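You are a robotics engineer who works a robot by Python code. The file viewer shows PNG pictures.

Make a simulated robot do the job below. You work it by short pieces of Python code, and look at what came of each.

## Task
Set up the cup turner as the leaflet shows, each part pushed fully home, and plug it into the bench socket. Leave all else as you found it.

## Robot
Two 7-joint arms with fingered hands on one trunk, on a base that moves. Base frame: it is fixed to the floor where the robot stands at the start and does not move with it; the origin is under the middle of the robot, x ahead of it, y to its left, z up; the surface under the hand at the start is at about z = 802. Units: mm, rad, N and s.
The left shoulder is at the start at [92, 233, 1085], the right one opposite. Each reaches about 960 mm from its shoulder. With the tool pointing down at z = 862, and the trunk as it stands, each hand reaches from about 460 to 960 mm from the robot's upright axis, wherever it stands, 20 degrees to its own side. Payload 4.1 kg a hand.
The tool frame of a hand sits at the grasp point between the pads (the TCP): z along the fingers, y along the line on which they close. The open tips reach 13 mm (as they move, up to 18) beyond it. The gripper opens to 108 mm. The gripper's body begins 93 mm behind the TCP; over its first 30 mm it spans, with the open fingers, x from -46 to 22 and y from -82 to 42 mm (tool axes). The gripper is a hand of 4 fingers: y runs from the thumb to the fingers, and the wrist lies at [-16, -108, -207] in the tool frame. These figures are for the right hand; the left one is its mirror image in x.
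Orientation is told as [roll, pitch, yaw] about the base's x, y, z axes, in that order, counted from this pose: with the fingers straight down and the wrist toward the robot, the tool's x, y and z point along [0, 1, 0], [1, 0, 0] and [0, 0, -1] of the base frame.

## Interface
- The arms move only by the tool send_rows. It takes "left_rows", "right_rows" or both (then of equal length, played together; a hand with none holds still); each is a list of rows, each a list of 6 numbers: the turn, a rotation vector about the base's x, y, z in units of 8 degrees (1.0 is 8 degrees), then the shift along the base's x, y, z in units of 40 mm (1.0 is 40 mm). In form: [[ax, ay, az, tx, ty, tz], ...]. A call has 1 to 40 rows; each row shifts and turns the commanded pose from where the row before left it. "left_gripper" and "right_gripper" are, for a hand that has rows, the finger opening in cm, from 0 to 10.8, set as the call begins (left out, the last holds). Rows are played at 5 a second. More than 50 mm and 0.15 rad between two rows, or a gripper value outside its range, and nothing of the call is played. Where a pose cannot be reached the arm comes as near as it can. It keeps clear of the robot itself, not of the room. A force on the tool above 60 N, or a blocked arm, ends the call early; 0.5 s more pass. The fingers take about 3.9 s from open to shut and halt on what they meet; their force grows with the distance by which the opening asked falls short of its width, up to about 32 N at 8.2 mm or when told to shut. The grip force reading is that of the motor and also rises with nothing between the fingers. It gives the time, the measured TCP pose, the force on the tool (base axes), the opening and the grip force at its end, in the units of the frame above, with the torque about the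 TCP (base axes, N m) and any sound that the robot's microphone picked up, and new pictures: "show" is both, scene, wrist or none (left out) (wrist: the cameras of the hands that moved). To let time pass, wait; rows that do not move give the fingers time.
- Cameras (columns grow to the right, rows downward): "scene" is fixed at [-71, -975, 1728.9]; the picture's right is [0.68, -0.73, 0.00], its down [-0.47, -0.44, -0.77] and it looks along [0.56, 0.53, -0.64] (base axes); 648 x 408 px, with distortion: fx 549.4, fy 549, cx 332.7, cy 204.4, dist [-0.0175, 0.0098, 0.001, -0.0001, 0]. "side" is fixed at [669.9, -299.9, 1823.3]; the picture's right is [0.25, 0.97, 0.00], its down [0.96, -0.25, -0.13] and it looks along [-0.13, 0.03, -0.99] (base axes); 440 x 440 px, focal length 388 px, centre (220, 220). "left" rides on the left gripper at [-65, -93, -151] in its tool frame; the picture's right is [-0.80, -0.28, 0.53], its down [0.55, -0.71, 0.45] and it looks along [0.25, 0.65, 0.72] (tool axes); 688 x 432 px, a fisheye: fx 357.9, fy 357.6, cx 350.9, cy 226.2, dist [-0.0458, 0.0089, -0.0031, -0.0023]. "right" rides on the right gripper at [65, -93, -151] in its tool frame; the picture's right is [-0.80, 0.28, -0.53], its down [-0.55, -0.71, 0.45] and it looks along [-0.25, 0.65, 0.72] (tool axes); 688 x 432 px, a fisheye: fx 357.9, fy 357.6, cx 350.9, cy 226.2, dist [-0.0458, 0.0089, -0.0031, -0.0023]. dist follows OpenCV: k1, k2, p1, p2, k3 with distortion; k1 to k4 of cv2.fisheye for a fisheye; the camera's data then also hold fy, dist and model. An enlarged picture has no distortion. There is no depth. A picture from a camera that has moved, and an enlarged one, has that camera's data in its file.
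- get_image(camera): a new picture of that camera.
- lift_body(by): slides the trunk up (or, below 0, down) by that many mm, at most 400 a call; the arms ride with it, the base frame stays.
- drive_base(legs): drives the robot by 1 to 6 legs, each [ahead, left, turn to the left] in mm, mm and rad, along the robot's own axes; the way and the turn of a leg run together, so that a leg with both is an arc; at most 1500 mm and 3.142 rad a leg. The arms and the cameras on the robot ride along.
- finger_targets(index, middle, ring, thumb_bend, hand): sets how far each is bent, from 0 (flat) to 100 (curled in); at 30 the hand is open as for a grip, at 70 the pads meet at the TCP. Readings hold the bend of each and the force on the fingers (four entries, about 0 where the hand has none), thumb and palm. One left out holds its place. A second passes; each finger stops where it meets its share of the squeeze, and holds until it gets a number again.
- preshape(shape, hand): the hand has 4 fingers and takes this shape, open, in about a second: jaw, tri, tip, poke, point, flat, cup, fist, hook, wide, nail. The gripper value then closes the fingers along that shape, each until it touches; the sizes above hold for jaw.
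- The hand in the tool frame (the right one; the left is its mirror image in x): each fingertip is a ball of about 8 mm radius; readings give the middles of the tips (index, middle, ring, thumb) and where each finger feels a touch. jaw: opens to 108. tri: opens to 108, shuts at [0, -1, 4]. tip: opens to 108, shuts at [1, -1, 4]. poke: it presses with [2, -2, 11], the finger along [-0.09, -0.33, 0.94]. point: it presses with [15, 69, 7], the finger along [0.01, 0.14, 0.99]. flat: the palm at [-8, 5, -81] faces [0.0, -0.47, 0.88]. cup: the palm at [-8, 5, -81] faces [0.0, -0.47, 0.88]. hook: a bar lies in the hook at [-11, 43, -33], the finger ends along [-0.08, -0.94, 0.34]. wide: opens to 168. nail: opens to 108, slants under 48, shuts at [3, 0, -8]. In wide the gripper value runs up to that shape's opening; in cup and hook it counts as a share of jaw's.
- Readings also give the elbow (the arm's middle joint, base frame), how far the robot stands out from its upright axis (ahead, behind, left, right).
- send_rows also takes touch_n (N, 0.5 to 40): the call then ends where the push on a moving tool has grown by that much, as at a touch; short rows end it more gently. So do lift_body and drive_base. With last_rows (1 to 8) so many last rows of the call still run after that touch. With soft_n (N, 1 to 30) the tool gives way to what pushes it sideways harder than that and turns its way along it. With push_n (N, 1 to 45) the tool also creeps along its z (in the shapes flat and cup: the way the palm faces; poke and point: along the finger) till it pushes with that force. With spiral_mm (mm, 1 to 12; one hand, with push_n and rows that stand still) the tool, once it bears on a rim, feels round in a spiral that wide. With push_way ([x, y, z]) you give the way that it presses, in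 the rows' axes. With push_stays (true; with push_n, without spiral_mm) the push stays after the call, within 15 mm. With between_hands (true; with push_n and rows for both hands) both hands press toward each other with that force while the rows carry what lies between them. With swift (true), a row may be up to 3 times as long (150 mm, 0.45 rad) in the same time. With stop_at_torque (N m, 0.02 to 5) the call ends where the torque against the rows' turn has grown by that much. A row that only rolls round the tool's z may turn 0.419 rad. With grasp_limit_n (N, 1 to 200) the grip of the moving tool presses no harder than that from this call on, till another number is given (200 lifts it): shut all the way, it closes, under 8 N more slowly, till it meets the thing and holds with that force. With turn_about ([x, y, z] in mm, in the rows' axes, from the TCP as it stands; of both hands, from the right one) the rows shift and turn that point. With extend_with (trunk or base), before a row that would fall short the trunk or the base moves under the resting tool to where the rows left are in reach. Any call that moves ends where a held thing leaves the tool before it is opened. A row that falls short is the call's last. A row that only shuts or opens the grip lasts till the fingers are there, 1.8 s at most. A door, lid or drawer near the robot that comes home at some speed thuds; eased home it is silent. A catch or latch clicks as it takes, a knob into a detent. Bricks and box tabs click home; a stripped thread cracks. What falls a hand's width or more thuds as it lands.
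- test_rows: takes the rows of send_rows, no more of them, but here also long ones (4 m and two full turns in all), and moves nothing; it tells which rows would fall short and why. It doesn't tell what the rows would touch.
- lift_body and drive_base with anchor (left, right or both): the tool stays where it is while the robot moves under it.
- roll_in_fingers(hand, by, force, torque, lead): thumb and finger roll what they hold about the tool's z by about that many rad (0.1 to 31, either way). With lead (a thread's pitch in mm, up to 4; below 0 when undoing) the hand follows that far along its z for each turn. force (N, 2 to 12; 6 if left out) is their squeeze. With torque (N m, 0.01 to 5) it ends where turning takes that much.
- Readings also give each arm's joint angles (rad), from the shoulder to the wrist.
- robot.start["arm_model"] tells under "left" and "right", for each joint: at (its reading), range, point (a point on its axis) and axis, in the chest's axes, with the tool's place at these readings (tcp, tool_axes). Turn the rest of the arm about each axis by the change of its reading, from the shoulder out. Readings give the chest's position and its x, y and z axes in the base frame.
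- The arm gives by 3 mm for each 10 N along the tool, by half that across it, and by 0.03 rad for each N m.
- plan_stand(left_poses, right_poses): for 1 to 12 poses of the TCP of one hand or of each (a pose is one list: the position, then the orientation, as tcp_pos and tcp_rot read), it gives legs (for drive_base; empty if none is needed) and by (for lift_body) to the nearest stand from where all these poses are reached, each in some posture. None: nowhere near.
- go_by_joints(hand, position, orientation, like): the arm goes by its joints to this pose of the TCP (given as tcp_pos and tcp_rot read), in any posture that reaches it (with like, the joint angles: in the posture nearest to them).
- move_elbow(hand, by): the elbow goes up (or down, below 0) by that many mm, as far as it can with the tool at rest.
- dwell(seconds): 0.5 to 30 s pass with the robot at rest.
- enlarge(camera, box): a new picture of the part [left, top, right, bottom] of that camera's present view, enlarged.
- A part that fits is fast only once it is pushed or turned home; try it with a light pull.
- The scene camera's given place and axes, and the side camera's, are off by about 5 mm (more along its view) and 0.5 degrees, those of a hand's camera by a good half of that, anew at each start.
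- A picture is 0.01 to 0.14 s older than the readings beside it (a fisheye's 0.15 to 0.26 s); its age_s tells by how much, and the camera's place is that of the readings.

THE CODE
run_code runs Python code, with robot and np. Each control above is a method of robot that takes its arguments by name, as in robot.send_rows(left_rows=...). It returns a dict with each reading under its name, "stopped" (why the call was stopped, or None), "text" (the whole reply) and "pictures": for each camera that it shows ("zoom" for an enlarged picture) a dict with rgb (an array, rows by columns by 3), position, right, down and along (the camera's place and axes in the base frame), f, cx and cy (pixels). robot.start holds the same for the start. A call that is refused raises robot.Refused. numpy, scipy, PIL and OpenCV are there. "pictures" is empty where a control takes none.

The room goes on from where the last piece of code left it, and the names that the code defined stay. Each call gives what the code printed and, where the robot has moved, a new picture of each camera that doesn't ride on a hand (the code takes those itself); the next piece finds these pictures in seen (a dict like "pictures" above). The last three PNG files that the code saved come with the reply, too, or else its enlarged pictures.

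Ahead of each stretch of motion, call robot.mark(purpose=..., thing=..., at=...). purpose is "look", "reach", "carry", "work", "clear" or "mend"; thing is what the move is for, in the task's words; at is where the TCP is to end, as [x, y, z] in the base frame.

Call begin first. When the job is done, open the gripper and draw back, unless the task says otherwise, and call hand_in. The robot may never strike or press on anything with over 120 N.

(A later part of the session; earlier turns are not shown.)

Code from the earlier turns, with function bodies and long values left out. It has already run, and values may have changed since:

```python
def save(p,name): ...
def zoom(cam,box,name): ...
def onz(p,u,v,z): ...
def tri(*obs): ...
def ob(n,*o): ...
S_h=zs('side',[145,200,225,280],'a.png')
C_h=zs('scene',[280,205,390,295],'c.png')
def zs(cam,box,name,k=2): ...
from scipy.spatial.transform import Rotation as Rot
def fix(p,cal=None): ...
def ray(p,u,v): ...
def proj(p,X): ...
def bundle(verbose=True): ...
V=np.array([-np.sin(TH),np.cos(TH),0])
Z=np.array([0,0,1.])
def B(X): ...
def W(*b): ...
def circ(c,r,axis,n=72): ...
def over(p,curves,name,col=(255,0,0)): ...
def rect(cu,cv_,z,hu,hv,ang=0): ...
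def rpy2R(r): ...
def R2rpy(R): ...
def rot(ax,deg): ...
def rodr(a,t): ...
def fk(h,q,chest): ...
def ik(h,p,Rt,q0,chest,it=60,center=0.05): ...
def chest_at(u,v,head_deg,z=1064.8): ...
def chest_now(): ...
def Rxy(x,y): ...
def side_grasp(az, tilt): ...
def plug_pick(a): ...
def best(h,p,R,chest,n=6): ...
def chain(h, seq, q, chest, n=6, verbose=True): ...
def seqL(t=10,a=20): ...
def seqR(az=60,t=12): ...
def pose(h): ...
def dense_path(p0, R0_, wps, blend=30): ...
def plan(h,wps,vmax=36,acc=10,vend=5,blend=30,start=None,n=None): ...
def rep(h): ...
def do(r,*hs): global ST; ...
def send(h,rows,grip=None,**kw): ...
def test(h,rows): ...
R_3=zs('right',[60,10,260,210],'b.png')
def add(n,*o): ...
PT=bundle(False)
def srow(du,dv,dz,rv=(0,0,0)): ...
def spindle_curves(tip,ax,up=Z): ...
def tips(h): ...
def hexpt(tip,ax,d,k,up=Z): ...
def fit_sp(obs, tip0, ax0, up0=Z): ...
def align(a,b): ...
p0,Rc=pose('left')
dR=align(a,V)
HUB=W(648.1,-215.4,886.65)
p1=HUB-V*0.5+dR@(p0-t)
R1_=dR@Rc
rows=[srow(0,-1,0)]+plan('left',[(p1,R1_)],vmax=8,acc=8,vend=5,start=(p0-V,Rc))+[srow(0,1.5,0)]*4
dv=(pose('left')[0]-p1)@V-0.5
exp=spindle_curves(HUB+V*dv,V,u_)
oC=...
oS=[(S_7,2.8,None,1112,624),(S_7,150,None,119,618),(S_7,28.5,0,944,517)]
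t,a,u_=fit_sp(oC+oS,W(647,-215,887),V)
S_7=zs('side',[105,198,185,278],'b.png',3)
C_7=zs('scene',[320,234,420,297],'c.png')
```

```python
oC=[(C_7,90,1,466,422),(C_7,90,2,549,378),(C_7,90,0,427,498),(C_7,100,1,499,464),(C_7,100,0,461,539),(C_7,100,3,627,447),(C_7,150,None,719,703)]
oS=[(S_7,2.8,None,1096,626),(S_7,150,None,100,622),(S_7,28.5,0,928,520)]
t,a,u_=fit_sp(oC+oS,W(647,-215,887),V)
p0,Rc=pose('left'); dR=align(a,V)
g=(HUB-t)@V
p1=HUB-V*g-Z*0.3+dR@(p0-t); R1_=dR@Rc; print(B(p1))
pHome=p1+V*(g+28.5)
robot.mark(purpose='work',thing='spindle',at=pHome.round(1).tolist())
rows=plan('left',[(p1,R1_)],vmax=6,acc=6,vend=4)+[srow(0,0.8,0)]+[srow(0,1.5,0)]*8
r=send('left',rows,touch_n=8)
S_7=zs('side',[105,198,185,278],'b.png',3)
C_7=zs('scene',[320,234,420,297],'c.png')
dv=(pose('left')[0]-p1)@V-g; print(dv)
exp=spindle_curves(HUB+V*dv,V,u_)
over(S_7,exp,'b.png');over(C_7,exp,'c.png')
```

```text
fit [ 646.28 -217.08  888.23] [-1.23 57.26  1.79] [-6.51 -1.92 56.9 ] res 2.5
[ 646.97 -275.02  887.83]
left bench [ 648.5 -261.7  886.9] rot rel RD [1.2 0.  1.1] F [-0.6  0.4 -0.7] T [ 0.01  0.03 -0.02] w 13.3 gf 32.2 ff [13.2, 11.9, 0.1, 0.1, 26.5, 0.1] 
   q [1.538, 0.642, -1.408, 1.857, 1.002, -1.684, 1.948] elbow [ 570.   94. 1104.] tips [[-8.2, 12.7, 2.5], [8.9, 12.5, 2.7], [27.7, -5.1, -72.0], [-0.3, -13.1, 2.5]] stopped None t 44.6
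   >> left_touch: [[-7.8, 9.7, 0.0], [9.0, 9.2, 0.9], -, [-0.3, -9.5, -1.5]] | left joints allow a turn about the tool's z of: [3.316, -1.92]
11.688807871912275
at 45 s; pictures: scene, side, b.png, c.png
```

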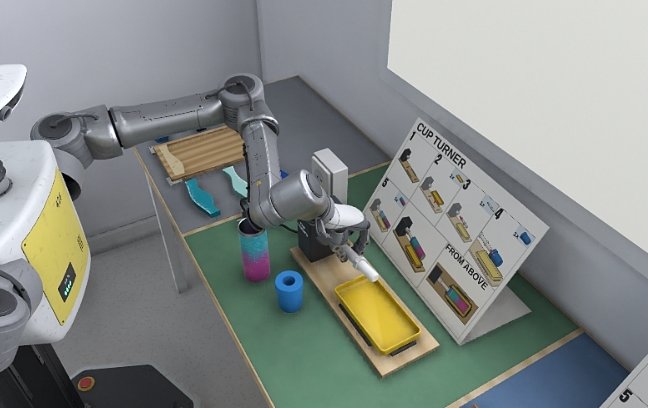

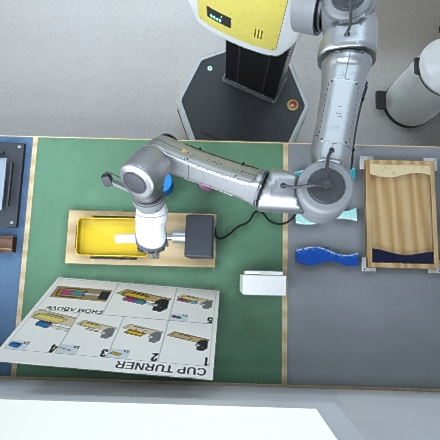

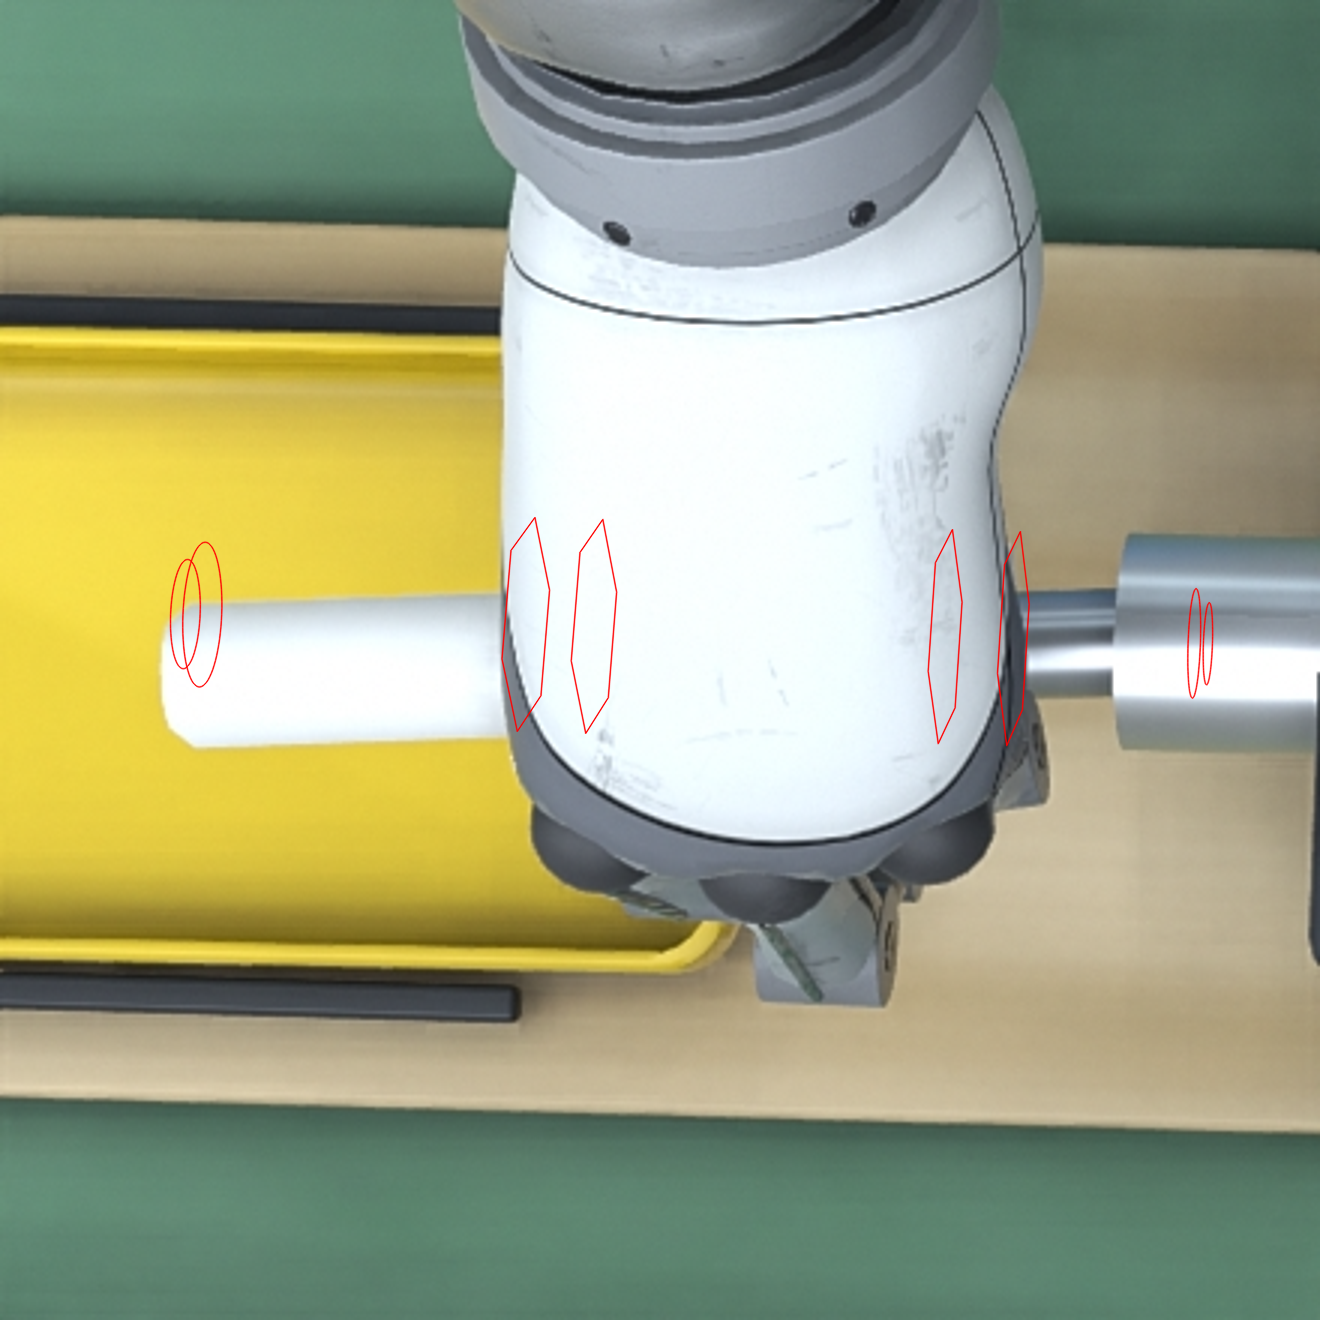

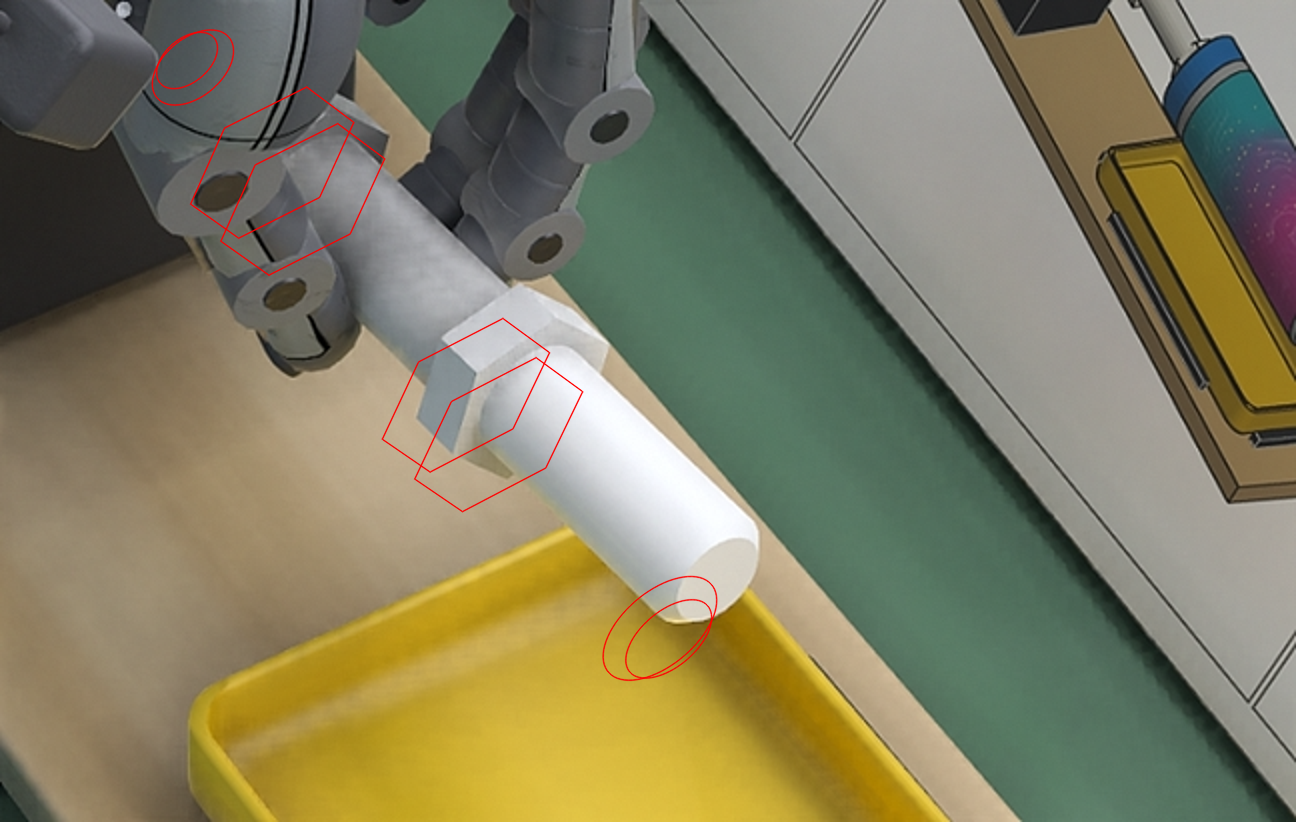

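```python
oC=[(C_7,90,1,441,338),(C_7,90,2,518,284),(C_7,90,0,417,418),(C_7,100,1,477,372),(C_7,100,0,452,455),(C_7,100,3,608,345),(C_7,100,5,512,478),(C_7,150,None,717,578),(C_7,38.5,3,389,136)]
oS=[(S_7,16,None,1105,643),(S_7,150,None,170,676)]
t,a,u_=fit_sp(oC+oS,W(647,-205,887),V)
p0,Rc=pose('left')
c=t-a*58; off=B(HUB-c); off[1]=0; print(off)
togo=28.5-(t-HUB)@V; print(togo)
dR=Rot.from_rotvec(0.6*Rot.from_matrix(align(a,V)).as_rotvec()).as_matrix()
p1=p0+W(off)+V*3
rows=plan('left',[(p1,dR@Rc)],vmax=6,acc=6,vend=5)+[srow(0,1.5,0)]*int((togo+3)/1.5)
r=send('left',rows,touch_n=18)
S_7=zs('side',[115,198,195,278],'b.png',3)
C_7=zs('scene',[305,222,405,285],'c.png')
exp=spindle_curves(HUB+V*28.5,V,u_)
over(S_7,exp,'b.png');over(C_7,exp,'c.png')
```

```text
fit [ 647.68 -203.5   884.97] [-3.9  57.06 -3.57] [-13.38   2.57  55.66] res 4.4
[-3.53  0.   -1.94]
16.59604298183102
left bench [ 640.8 -255.1  879.1] rot rel RD [ 3.4  0.5 -1.4] F [-2.5 -2.6 -8. ] T [0.03 0.04 0.3 ] w 6.3 gf 32.1 ff [20.5, 9.6, 0.0, 0.0, 27.7, 0.0] 
   q [1.532, 0.644, -1.419, 1.878, 1.005, -1.689, 1.911] elbow [ 574.   98. 1104.] tips [[-13.8, 5.5, 2.5], [9.1, 6.1, 2.3], [27.7, -5.1, -72.0], [-2.3, -3.9, 0.0]] stopped stopped in row 9 (left hand): the force on the tool changed by as much as was asked; the commanded pose now lies on the row's line, as far along as the tool got t 47.0
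   >> left_touch: [[-16.9, 13.4, -14.7], [8.8, 7.8, -5.2], -, [-1.0, -5.3, -10.8]] | left joints allow a turn about the tool's z of: [3.316, -1.92] | stopped in row 9 (left hand): the force on the tool changed by as much as was asked; the commanded pose now lies on the row's line, as far along as the tool got
at 47 s; pictures: scene, side, b.png, c.png
```

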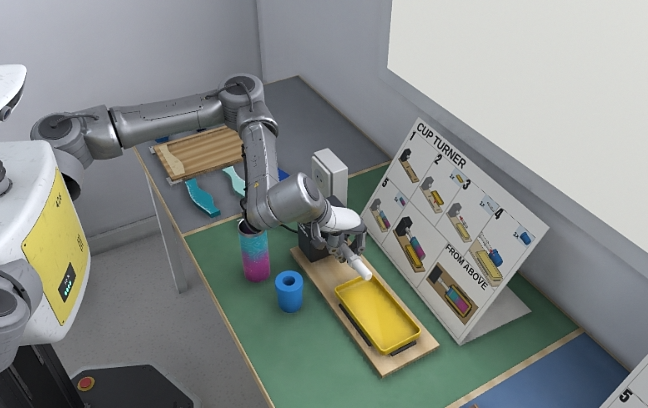

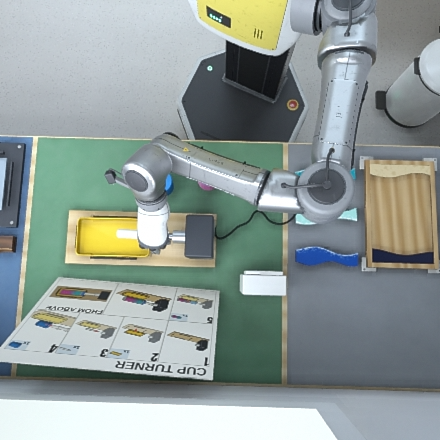

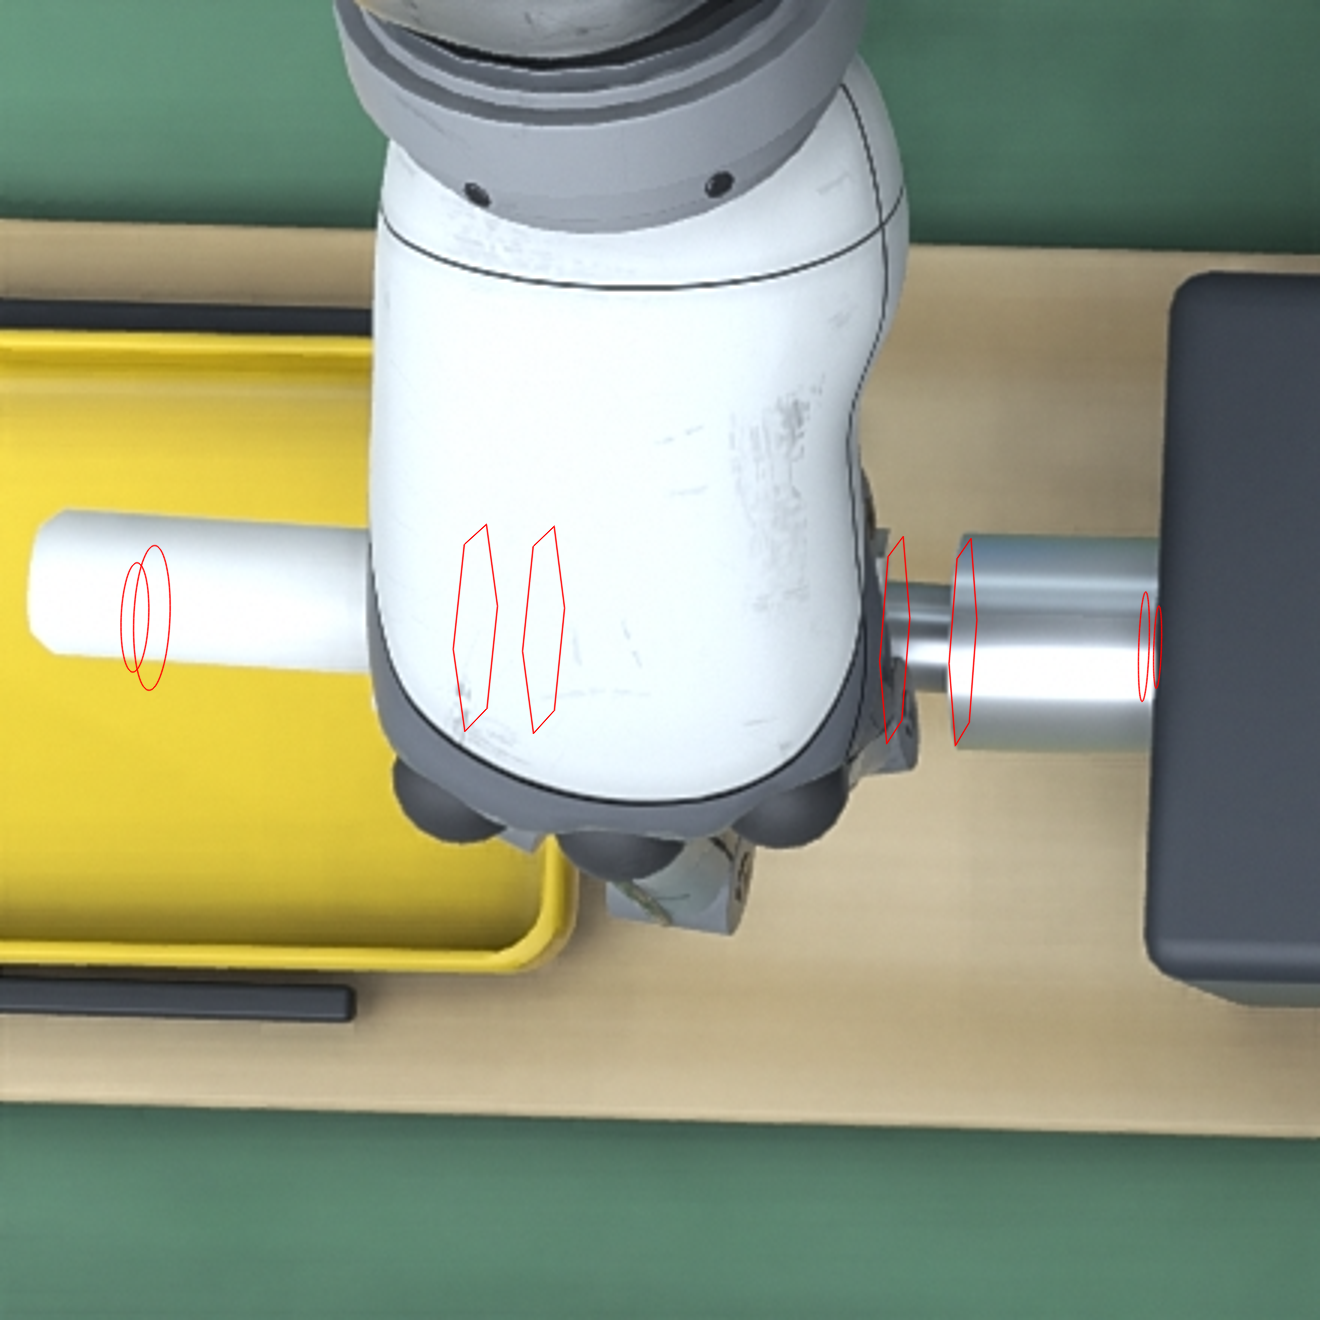

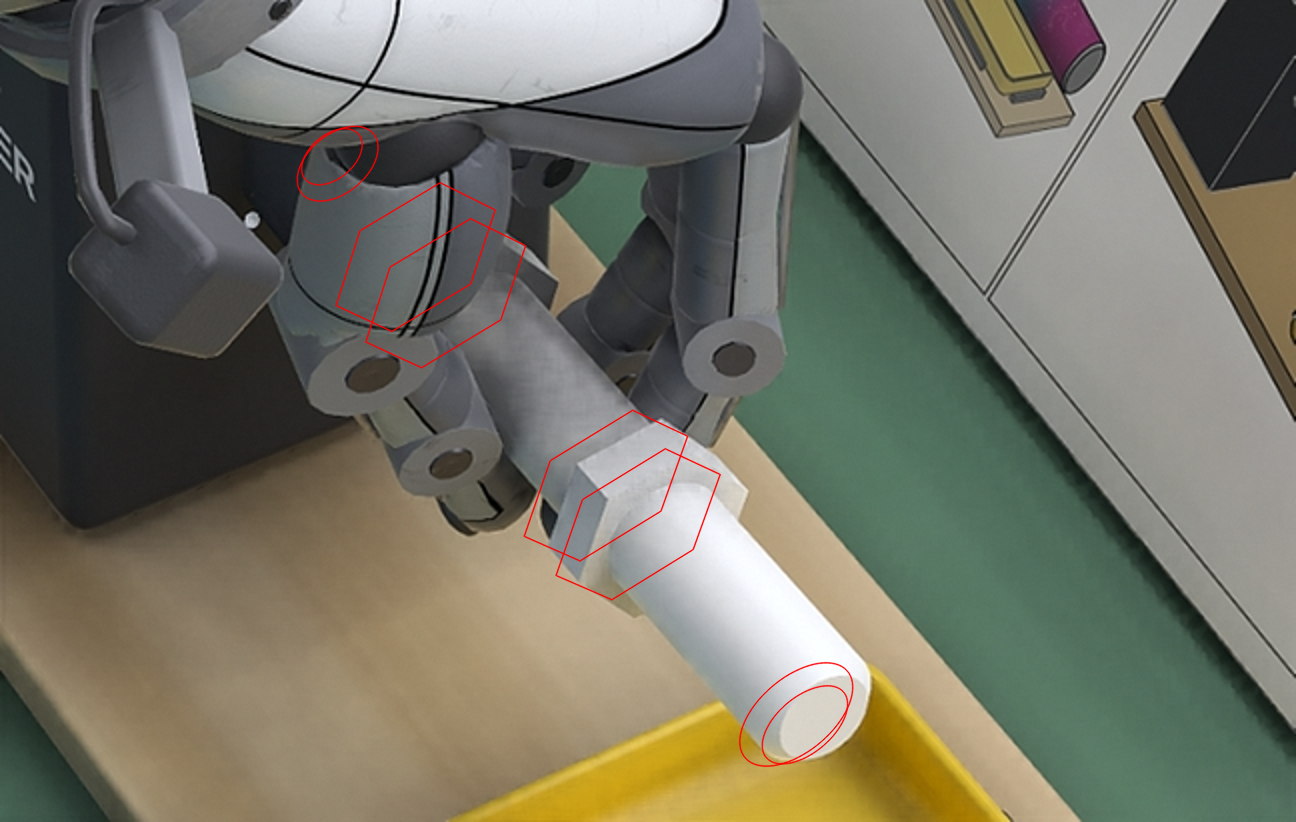

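```python
oC=[(C_7,90,1,578,463),(C_7,90,2,661,419),(C_7,90,0,549,540),(C_7,100,1,609,502),(C_7,100,0,580,579),(C_7,100,3,748,490),(C_7,100,5,636,617),(C_7,150,None,826,718),(C_7,38.5,3,557,283)]
oS=[(S_7,19.5,None,940,639),(S_7,150,None,40,582),(S_7,28.5,0,890,529)]
t,a,u_=fit_sp(oC+oS,W(647,-200,887),V)
p0,Rc=pose('left'); d_=(t-p0)@a; c=t-a*d_; print(d_,B(c),B(c)-B(p0)+[-2.1,0,2.6])
L_7=zs('left',[250,180,480,410],'a.png')
```

```text
fit [ 648.41 -198.61  885.76] [ 1.48 57.01 -5.59] [-8.59  5.75 56.36] res 5.0
55.765864594368985 [ 646.97 -254.09  891.2 ] [ 4.03  1.03 14.7 ]
at 47 s; pictures: a.png
```

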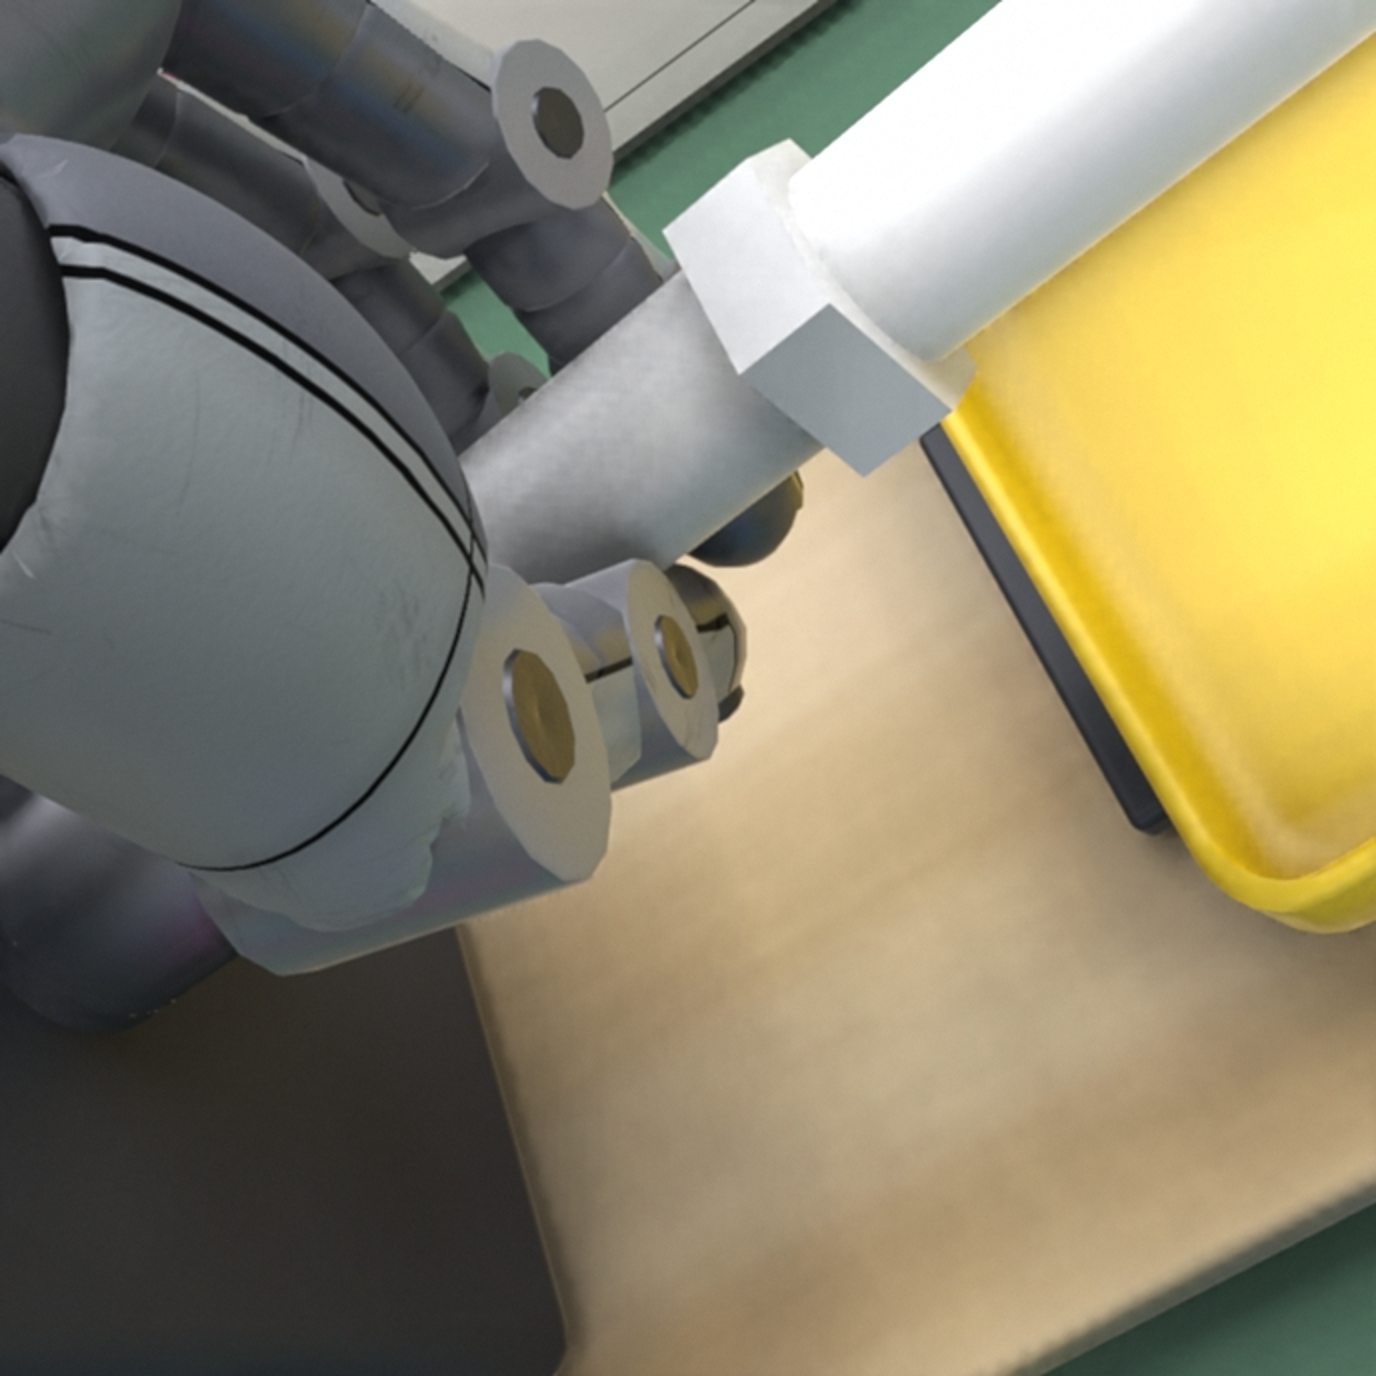

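```python
r=send('left',[srow(0.6,0,-3),srow(0.6,0.5,-3),srow(0,1.5,-1),srow(0,1.5,0)],touch_n=20)
S_7=zs('side',[115,198,195,278],'b.png',2)
C_7=zs('scene',[305,222,405,285],'c.png')
exp=spindle_curves(HUB+V*28.5,V,u_)
over(S_7,exp,'b.png');over(C_7,exp,'c.png')
```

```text
left bench [ 644.  -253.2  874.3] rot rel RD [ 3.2  0.2 -1.9] F [ 1.1 -3.  -4.9] T [-0.09  0.   -0.09] w 8.0 gf 32.0 ff [14.6, 10.8, 0.0, 0.0, 23.6, 0.0] 
   q [1.518, 0.654, -1.424, 1.885, 0.986, -1.676, 1.904] elbow [ 573.  101. 1100.] tips [[-7.1, 8.2, 3.0], [12.3, 3.0, 0.6], [27.7, -5.1, -72.0], [-2.3, -2.8, -1.2]] stopped None t 48.3
   >> left_touch: [[-8.7, 15.4, -15.0], [15.9, 9.1, -6.3], -, [-2.0, -2.6, -11.2]] | left joints allow a turn about the tool's z of: [3.316, -1.92]
at 48 s; pictures: scene, side, b.png, c.png
```

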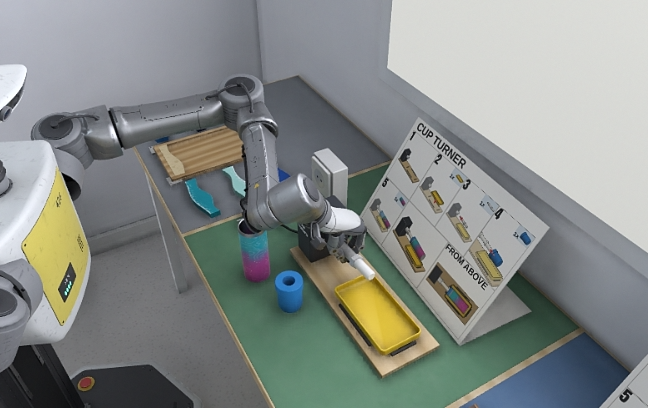

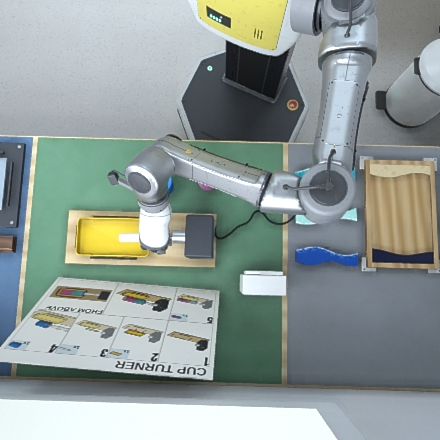

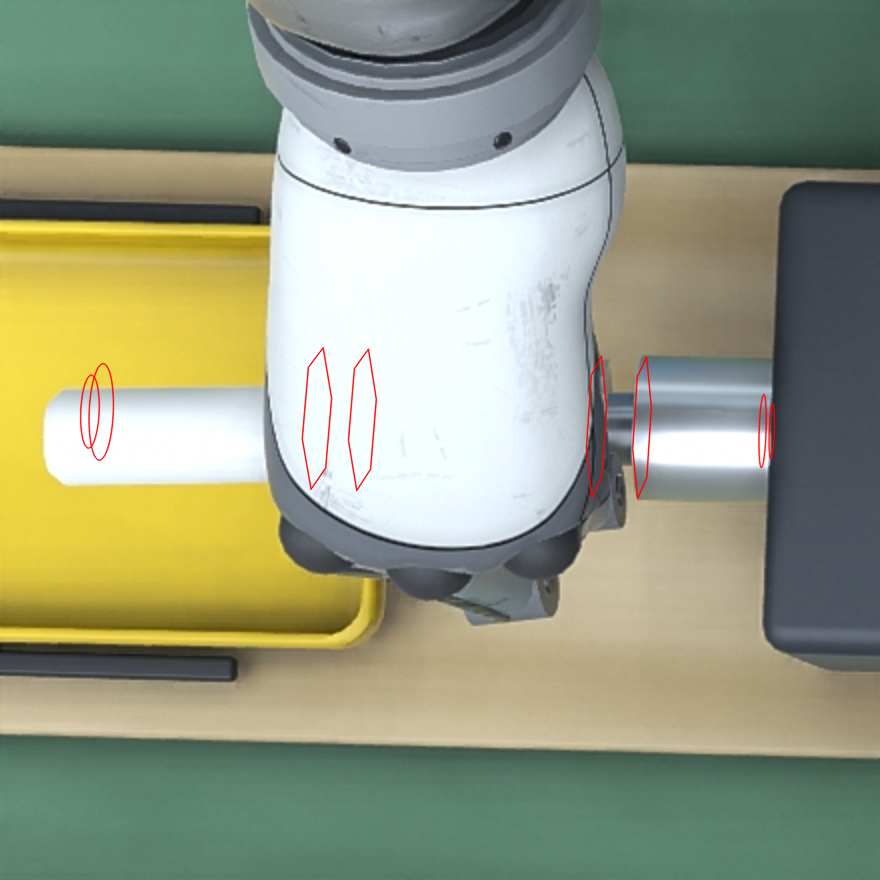

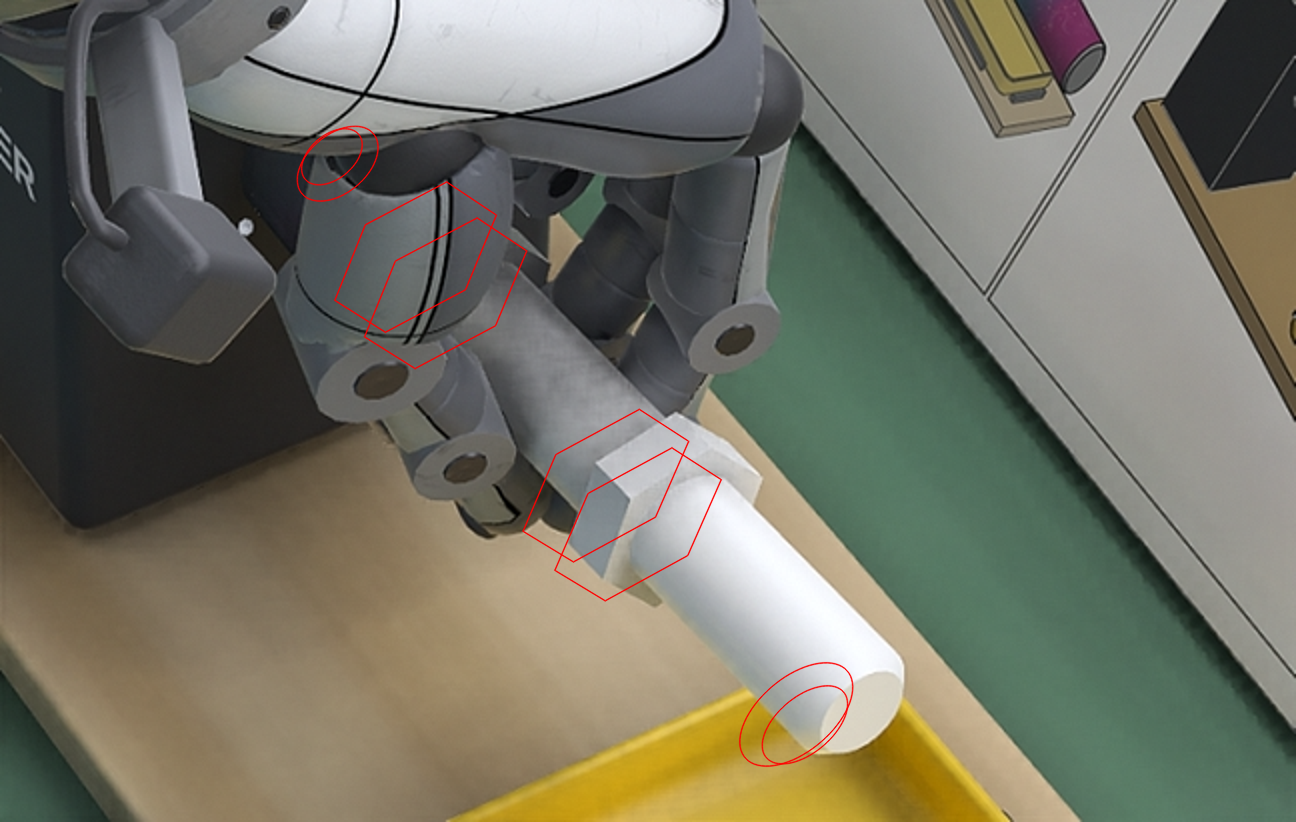

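```python
r=send('left',[srow(-1,0.5,-2.5),srow(-0.8,1,-2)]+[srow(0,1.4,0)]*10,touch_n=22)
S_7=zs('side',[115,198,195,278],'b.png',2)
C_7=zs('scene',[305,222,405,285],'c.png')
over(S_7,exp,'b.png');over(C_7,exp,'c.png')
```

```text
left bench [ 640.7 -243.6  869.5] rot rel RD [ 3.5  0.2 -1.8] F [  1.5 -19.1  -6.1] T [ 0.27  0.08 -0.12] w 3.6 gf 32.4 ff [14.6, 5.2, 0.1, 0.0, 28.3, 0.0] 
   q [1.506, 0.677, -1.424, 1.922, 0.979, -1.684, 1.915] elbow [ 574.  111. 1096.] tips [[-5.7, 9.2, 3.6], [9.4, 0.1, 0.1], [27.7, -5.1, -72.0], [-3.7, -0.7, -1.3]] stopped None t 51.2
   >> left_touch: [[-8.2, 16.4, -17.6], [6.9, 15.2, -13.2], -, [-2.5, -1.1, -9.0]] | left joints allow a turn about the tool's z of: [4.363, -1.396] | heard: snap
at 51 s; pictures: scene, side, b.png, c.png
```

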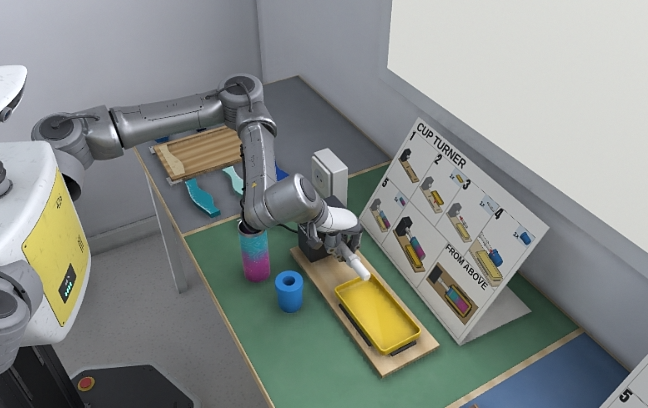

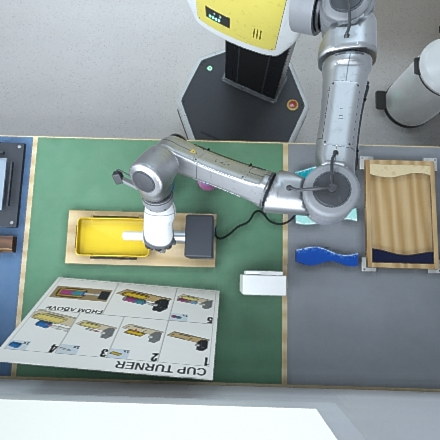

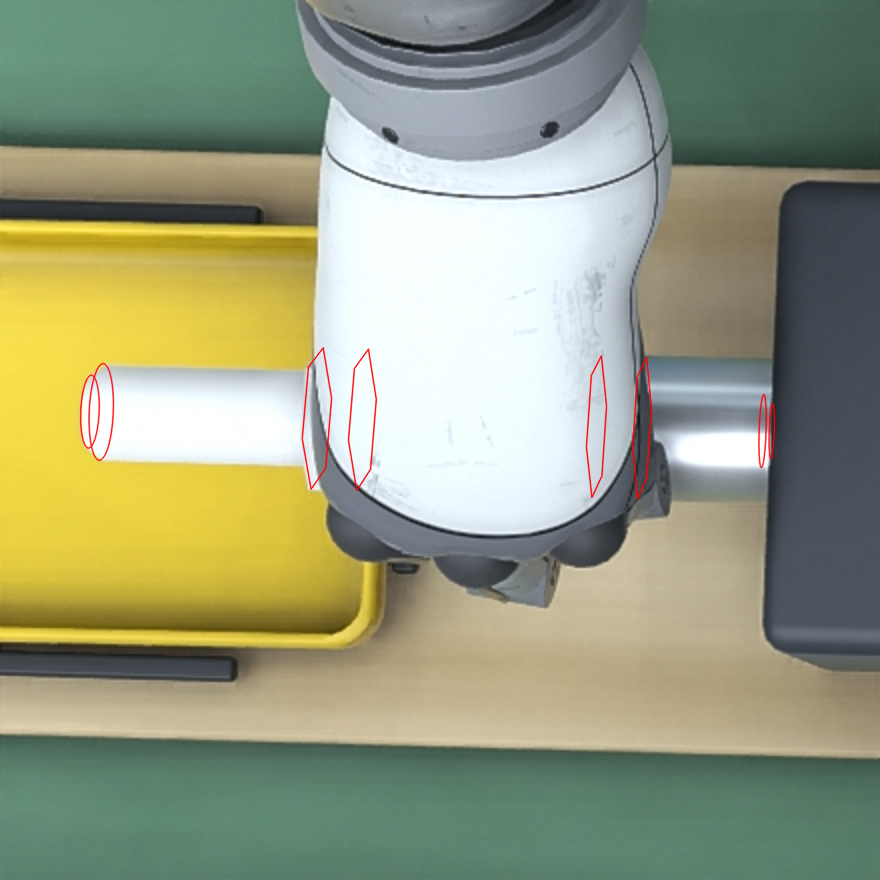

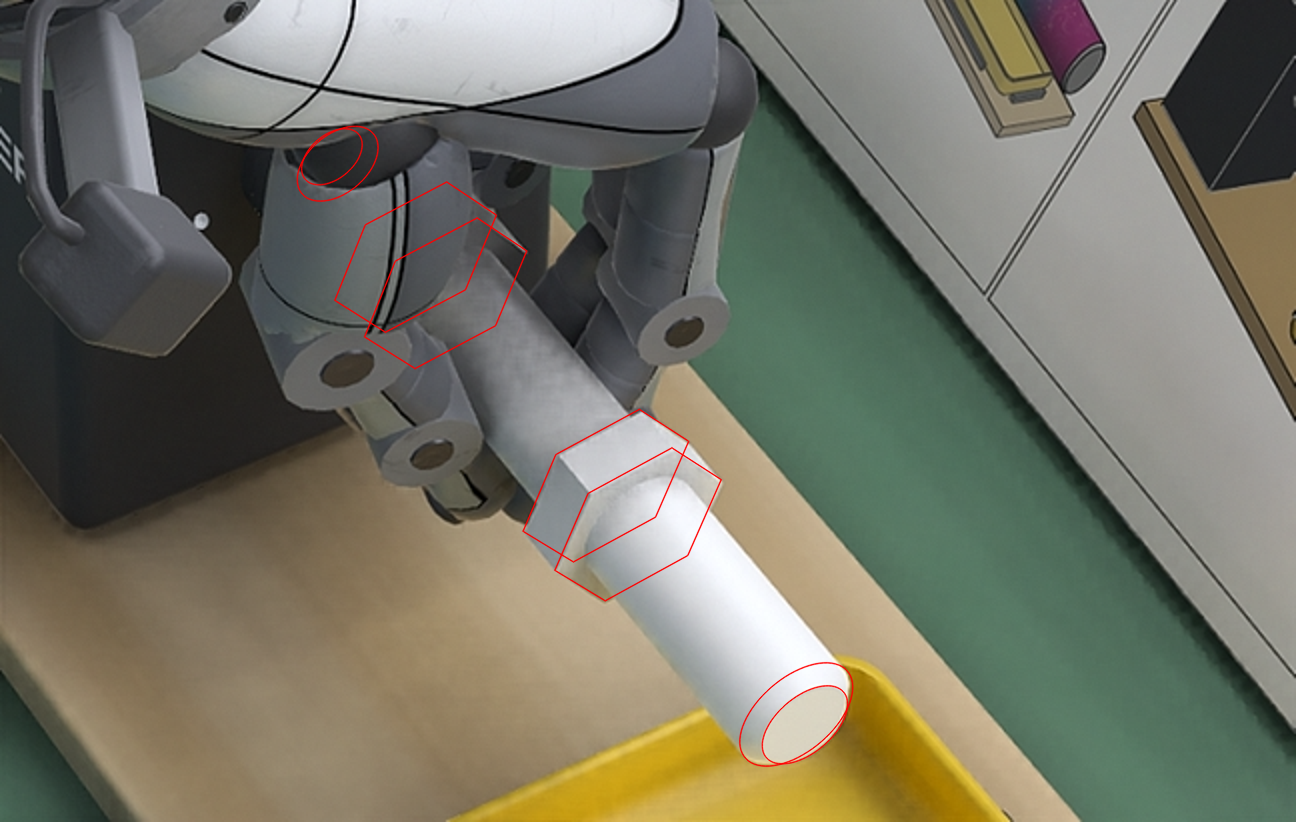

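```python
r=send('left',[srow(0,-1.4,0)]*5,touch_n=24)
C_7=zs('scene',[305,222,405,285],'c.png');over(C_7,exp,'c.png')
```

```text
left bench [ 640.8 -243.8  869.2] rot rel RD [ 3.4  0.2 -1.7] F [-1.6 -4.  -5.1] T [ 0.06 -0.    0.03] w 3.1 gf 32.1 ff [15.1, 5.1, 0.3, 0.0, 30.2, 0.0] 
   q [1.506, 0.668, -1.424, 1.911, 0.979, -1.686, 1.915] elbow [ 574.  108. 1097.] tips [[-7.2, 9.2, 3.5], [9.4, 0.1, 0.1], [27.7, -5.1, -72.0], [-3.7, -0.7, -1.3]] stopped None t 52.7
   >> left_touch: [[-8.0, 16.0, -17.1], [7.0, 14.6, -13.6], -, [-2.0, -0.9, -10.1]] | left joints allow a turn about the tool's z of: [4.363, -1.92]
at 53 s; pictures: scene, side, c.png
```

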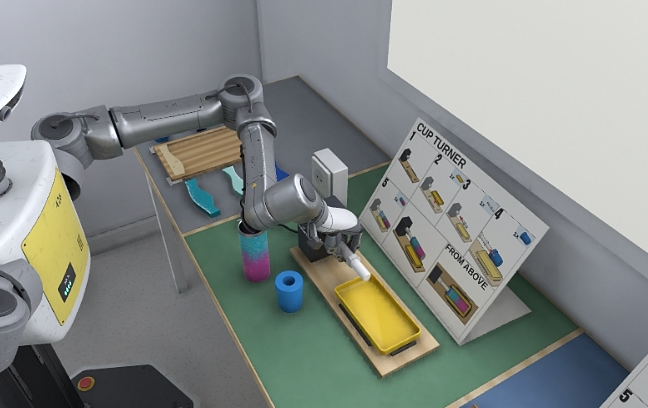

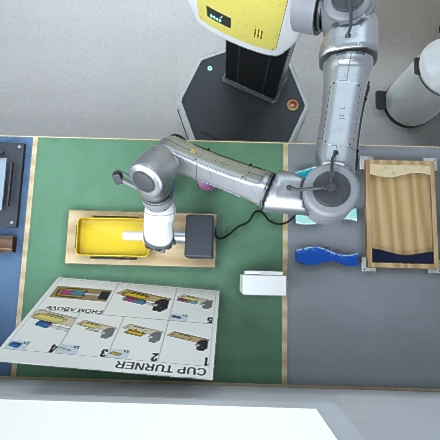

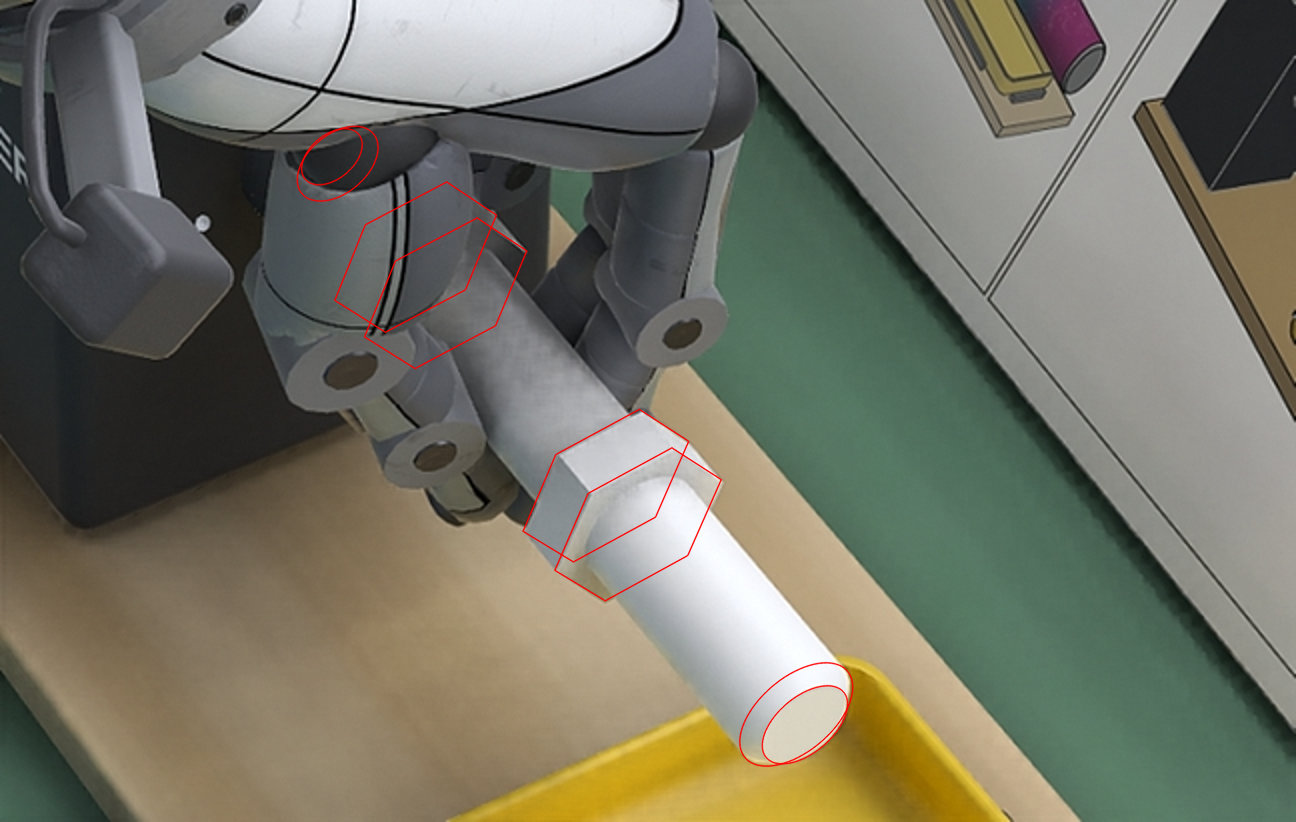

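```python
r=send('left',[srow(0.2,-1.4,-0.3)]*3,touch_n=10)
C_7=zs('scene',[305,222,405,285],'c.png');over(C_7,exp,'c.png')
```

```text
left bench [ 640.8 -244.9  869.6] rot rel RD [ 3.3  0.1 -1.6] F [-3.3  5.6 -3.2] T [-0.08 -0.03  0.07] w 2.7 gf 32.1 ff [13.5, 5.1, 0.4, 0.0, 29.5, 0.0] 
   q [1.504, 0.663, -1.424, 1.904, 0.976, -1.684, 1.916] elbow [ 571.  104. 1096.] tips [[-7.2, 9.2, 3.5], [10.4, 0.1, 0.0], [27.7, -5.1, -72.0], [-2.5, -1.8, 0.3]] stopped None t 53.8
   >> left_touch: [[-7.6, 14.7, -16.9], [8.5, 13.5, -14.6], -, [-1.9, -2.1, -9.5]] | left joints allow a turn about the tool's z of: [4.363, -1.92]
at 54 s; pictures: scene, side, c.png
```

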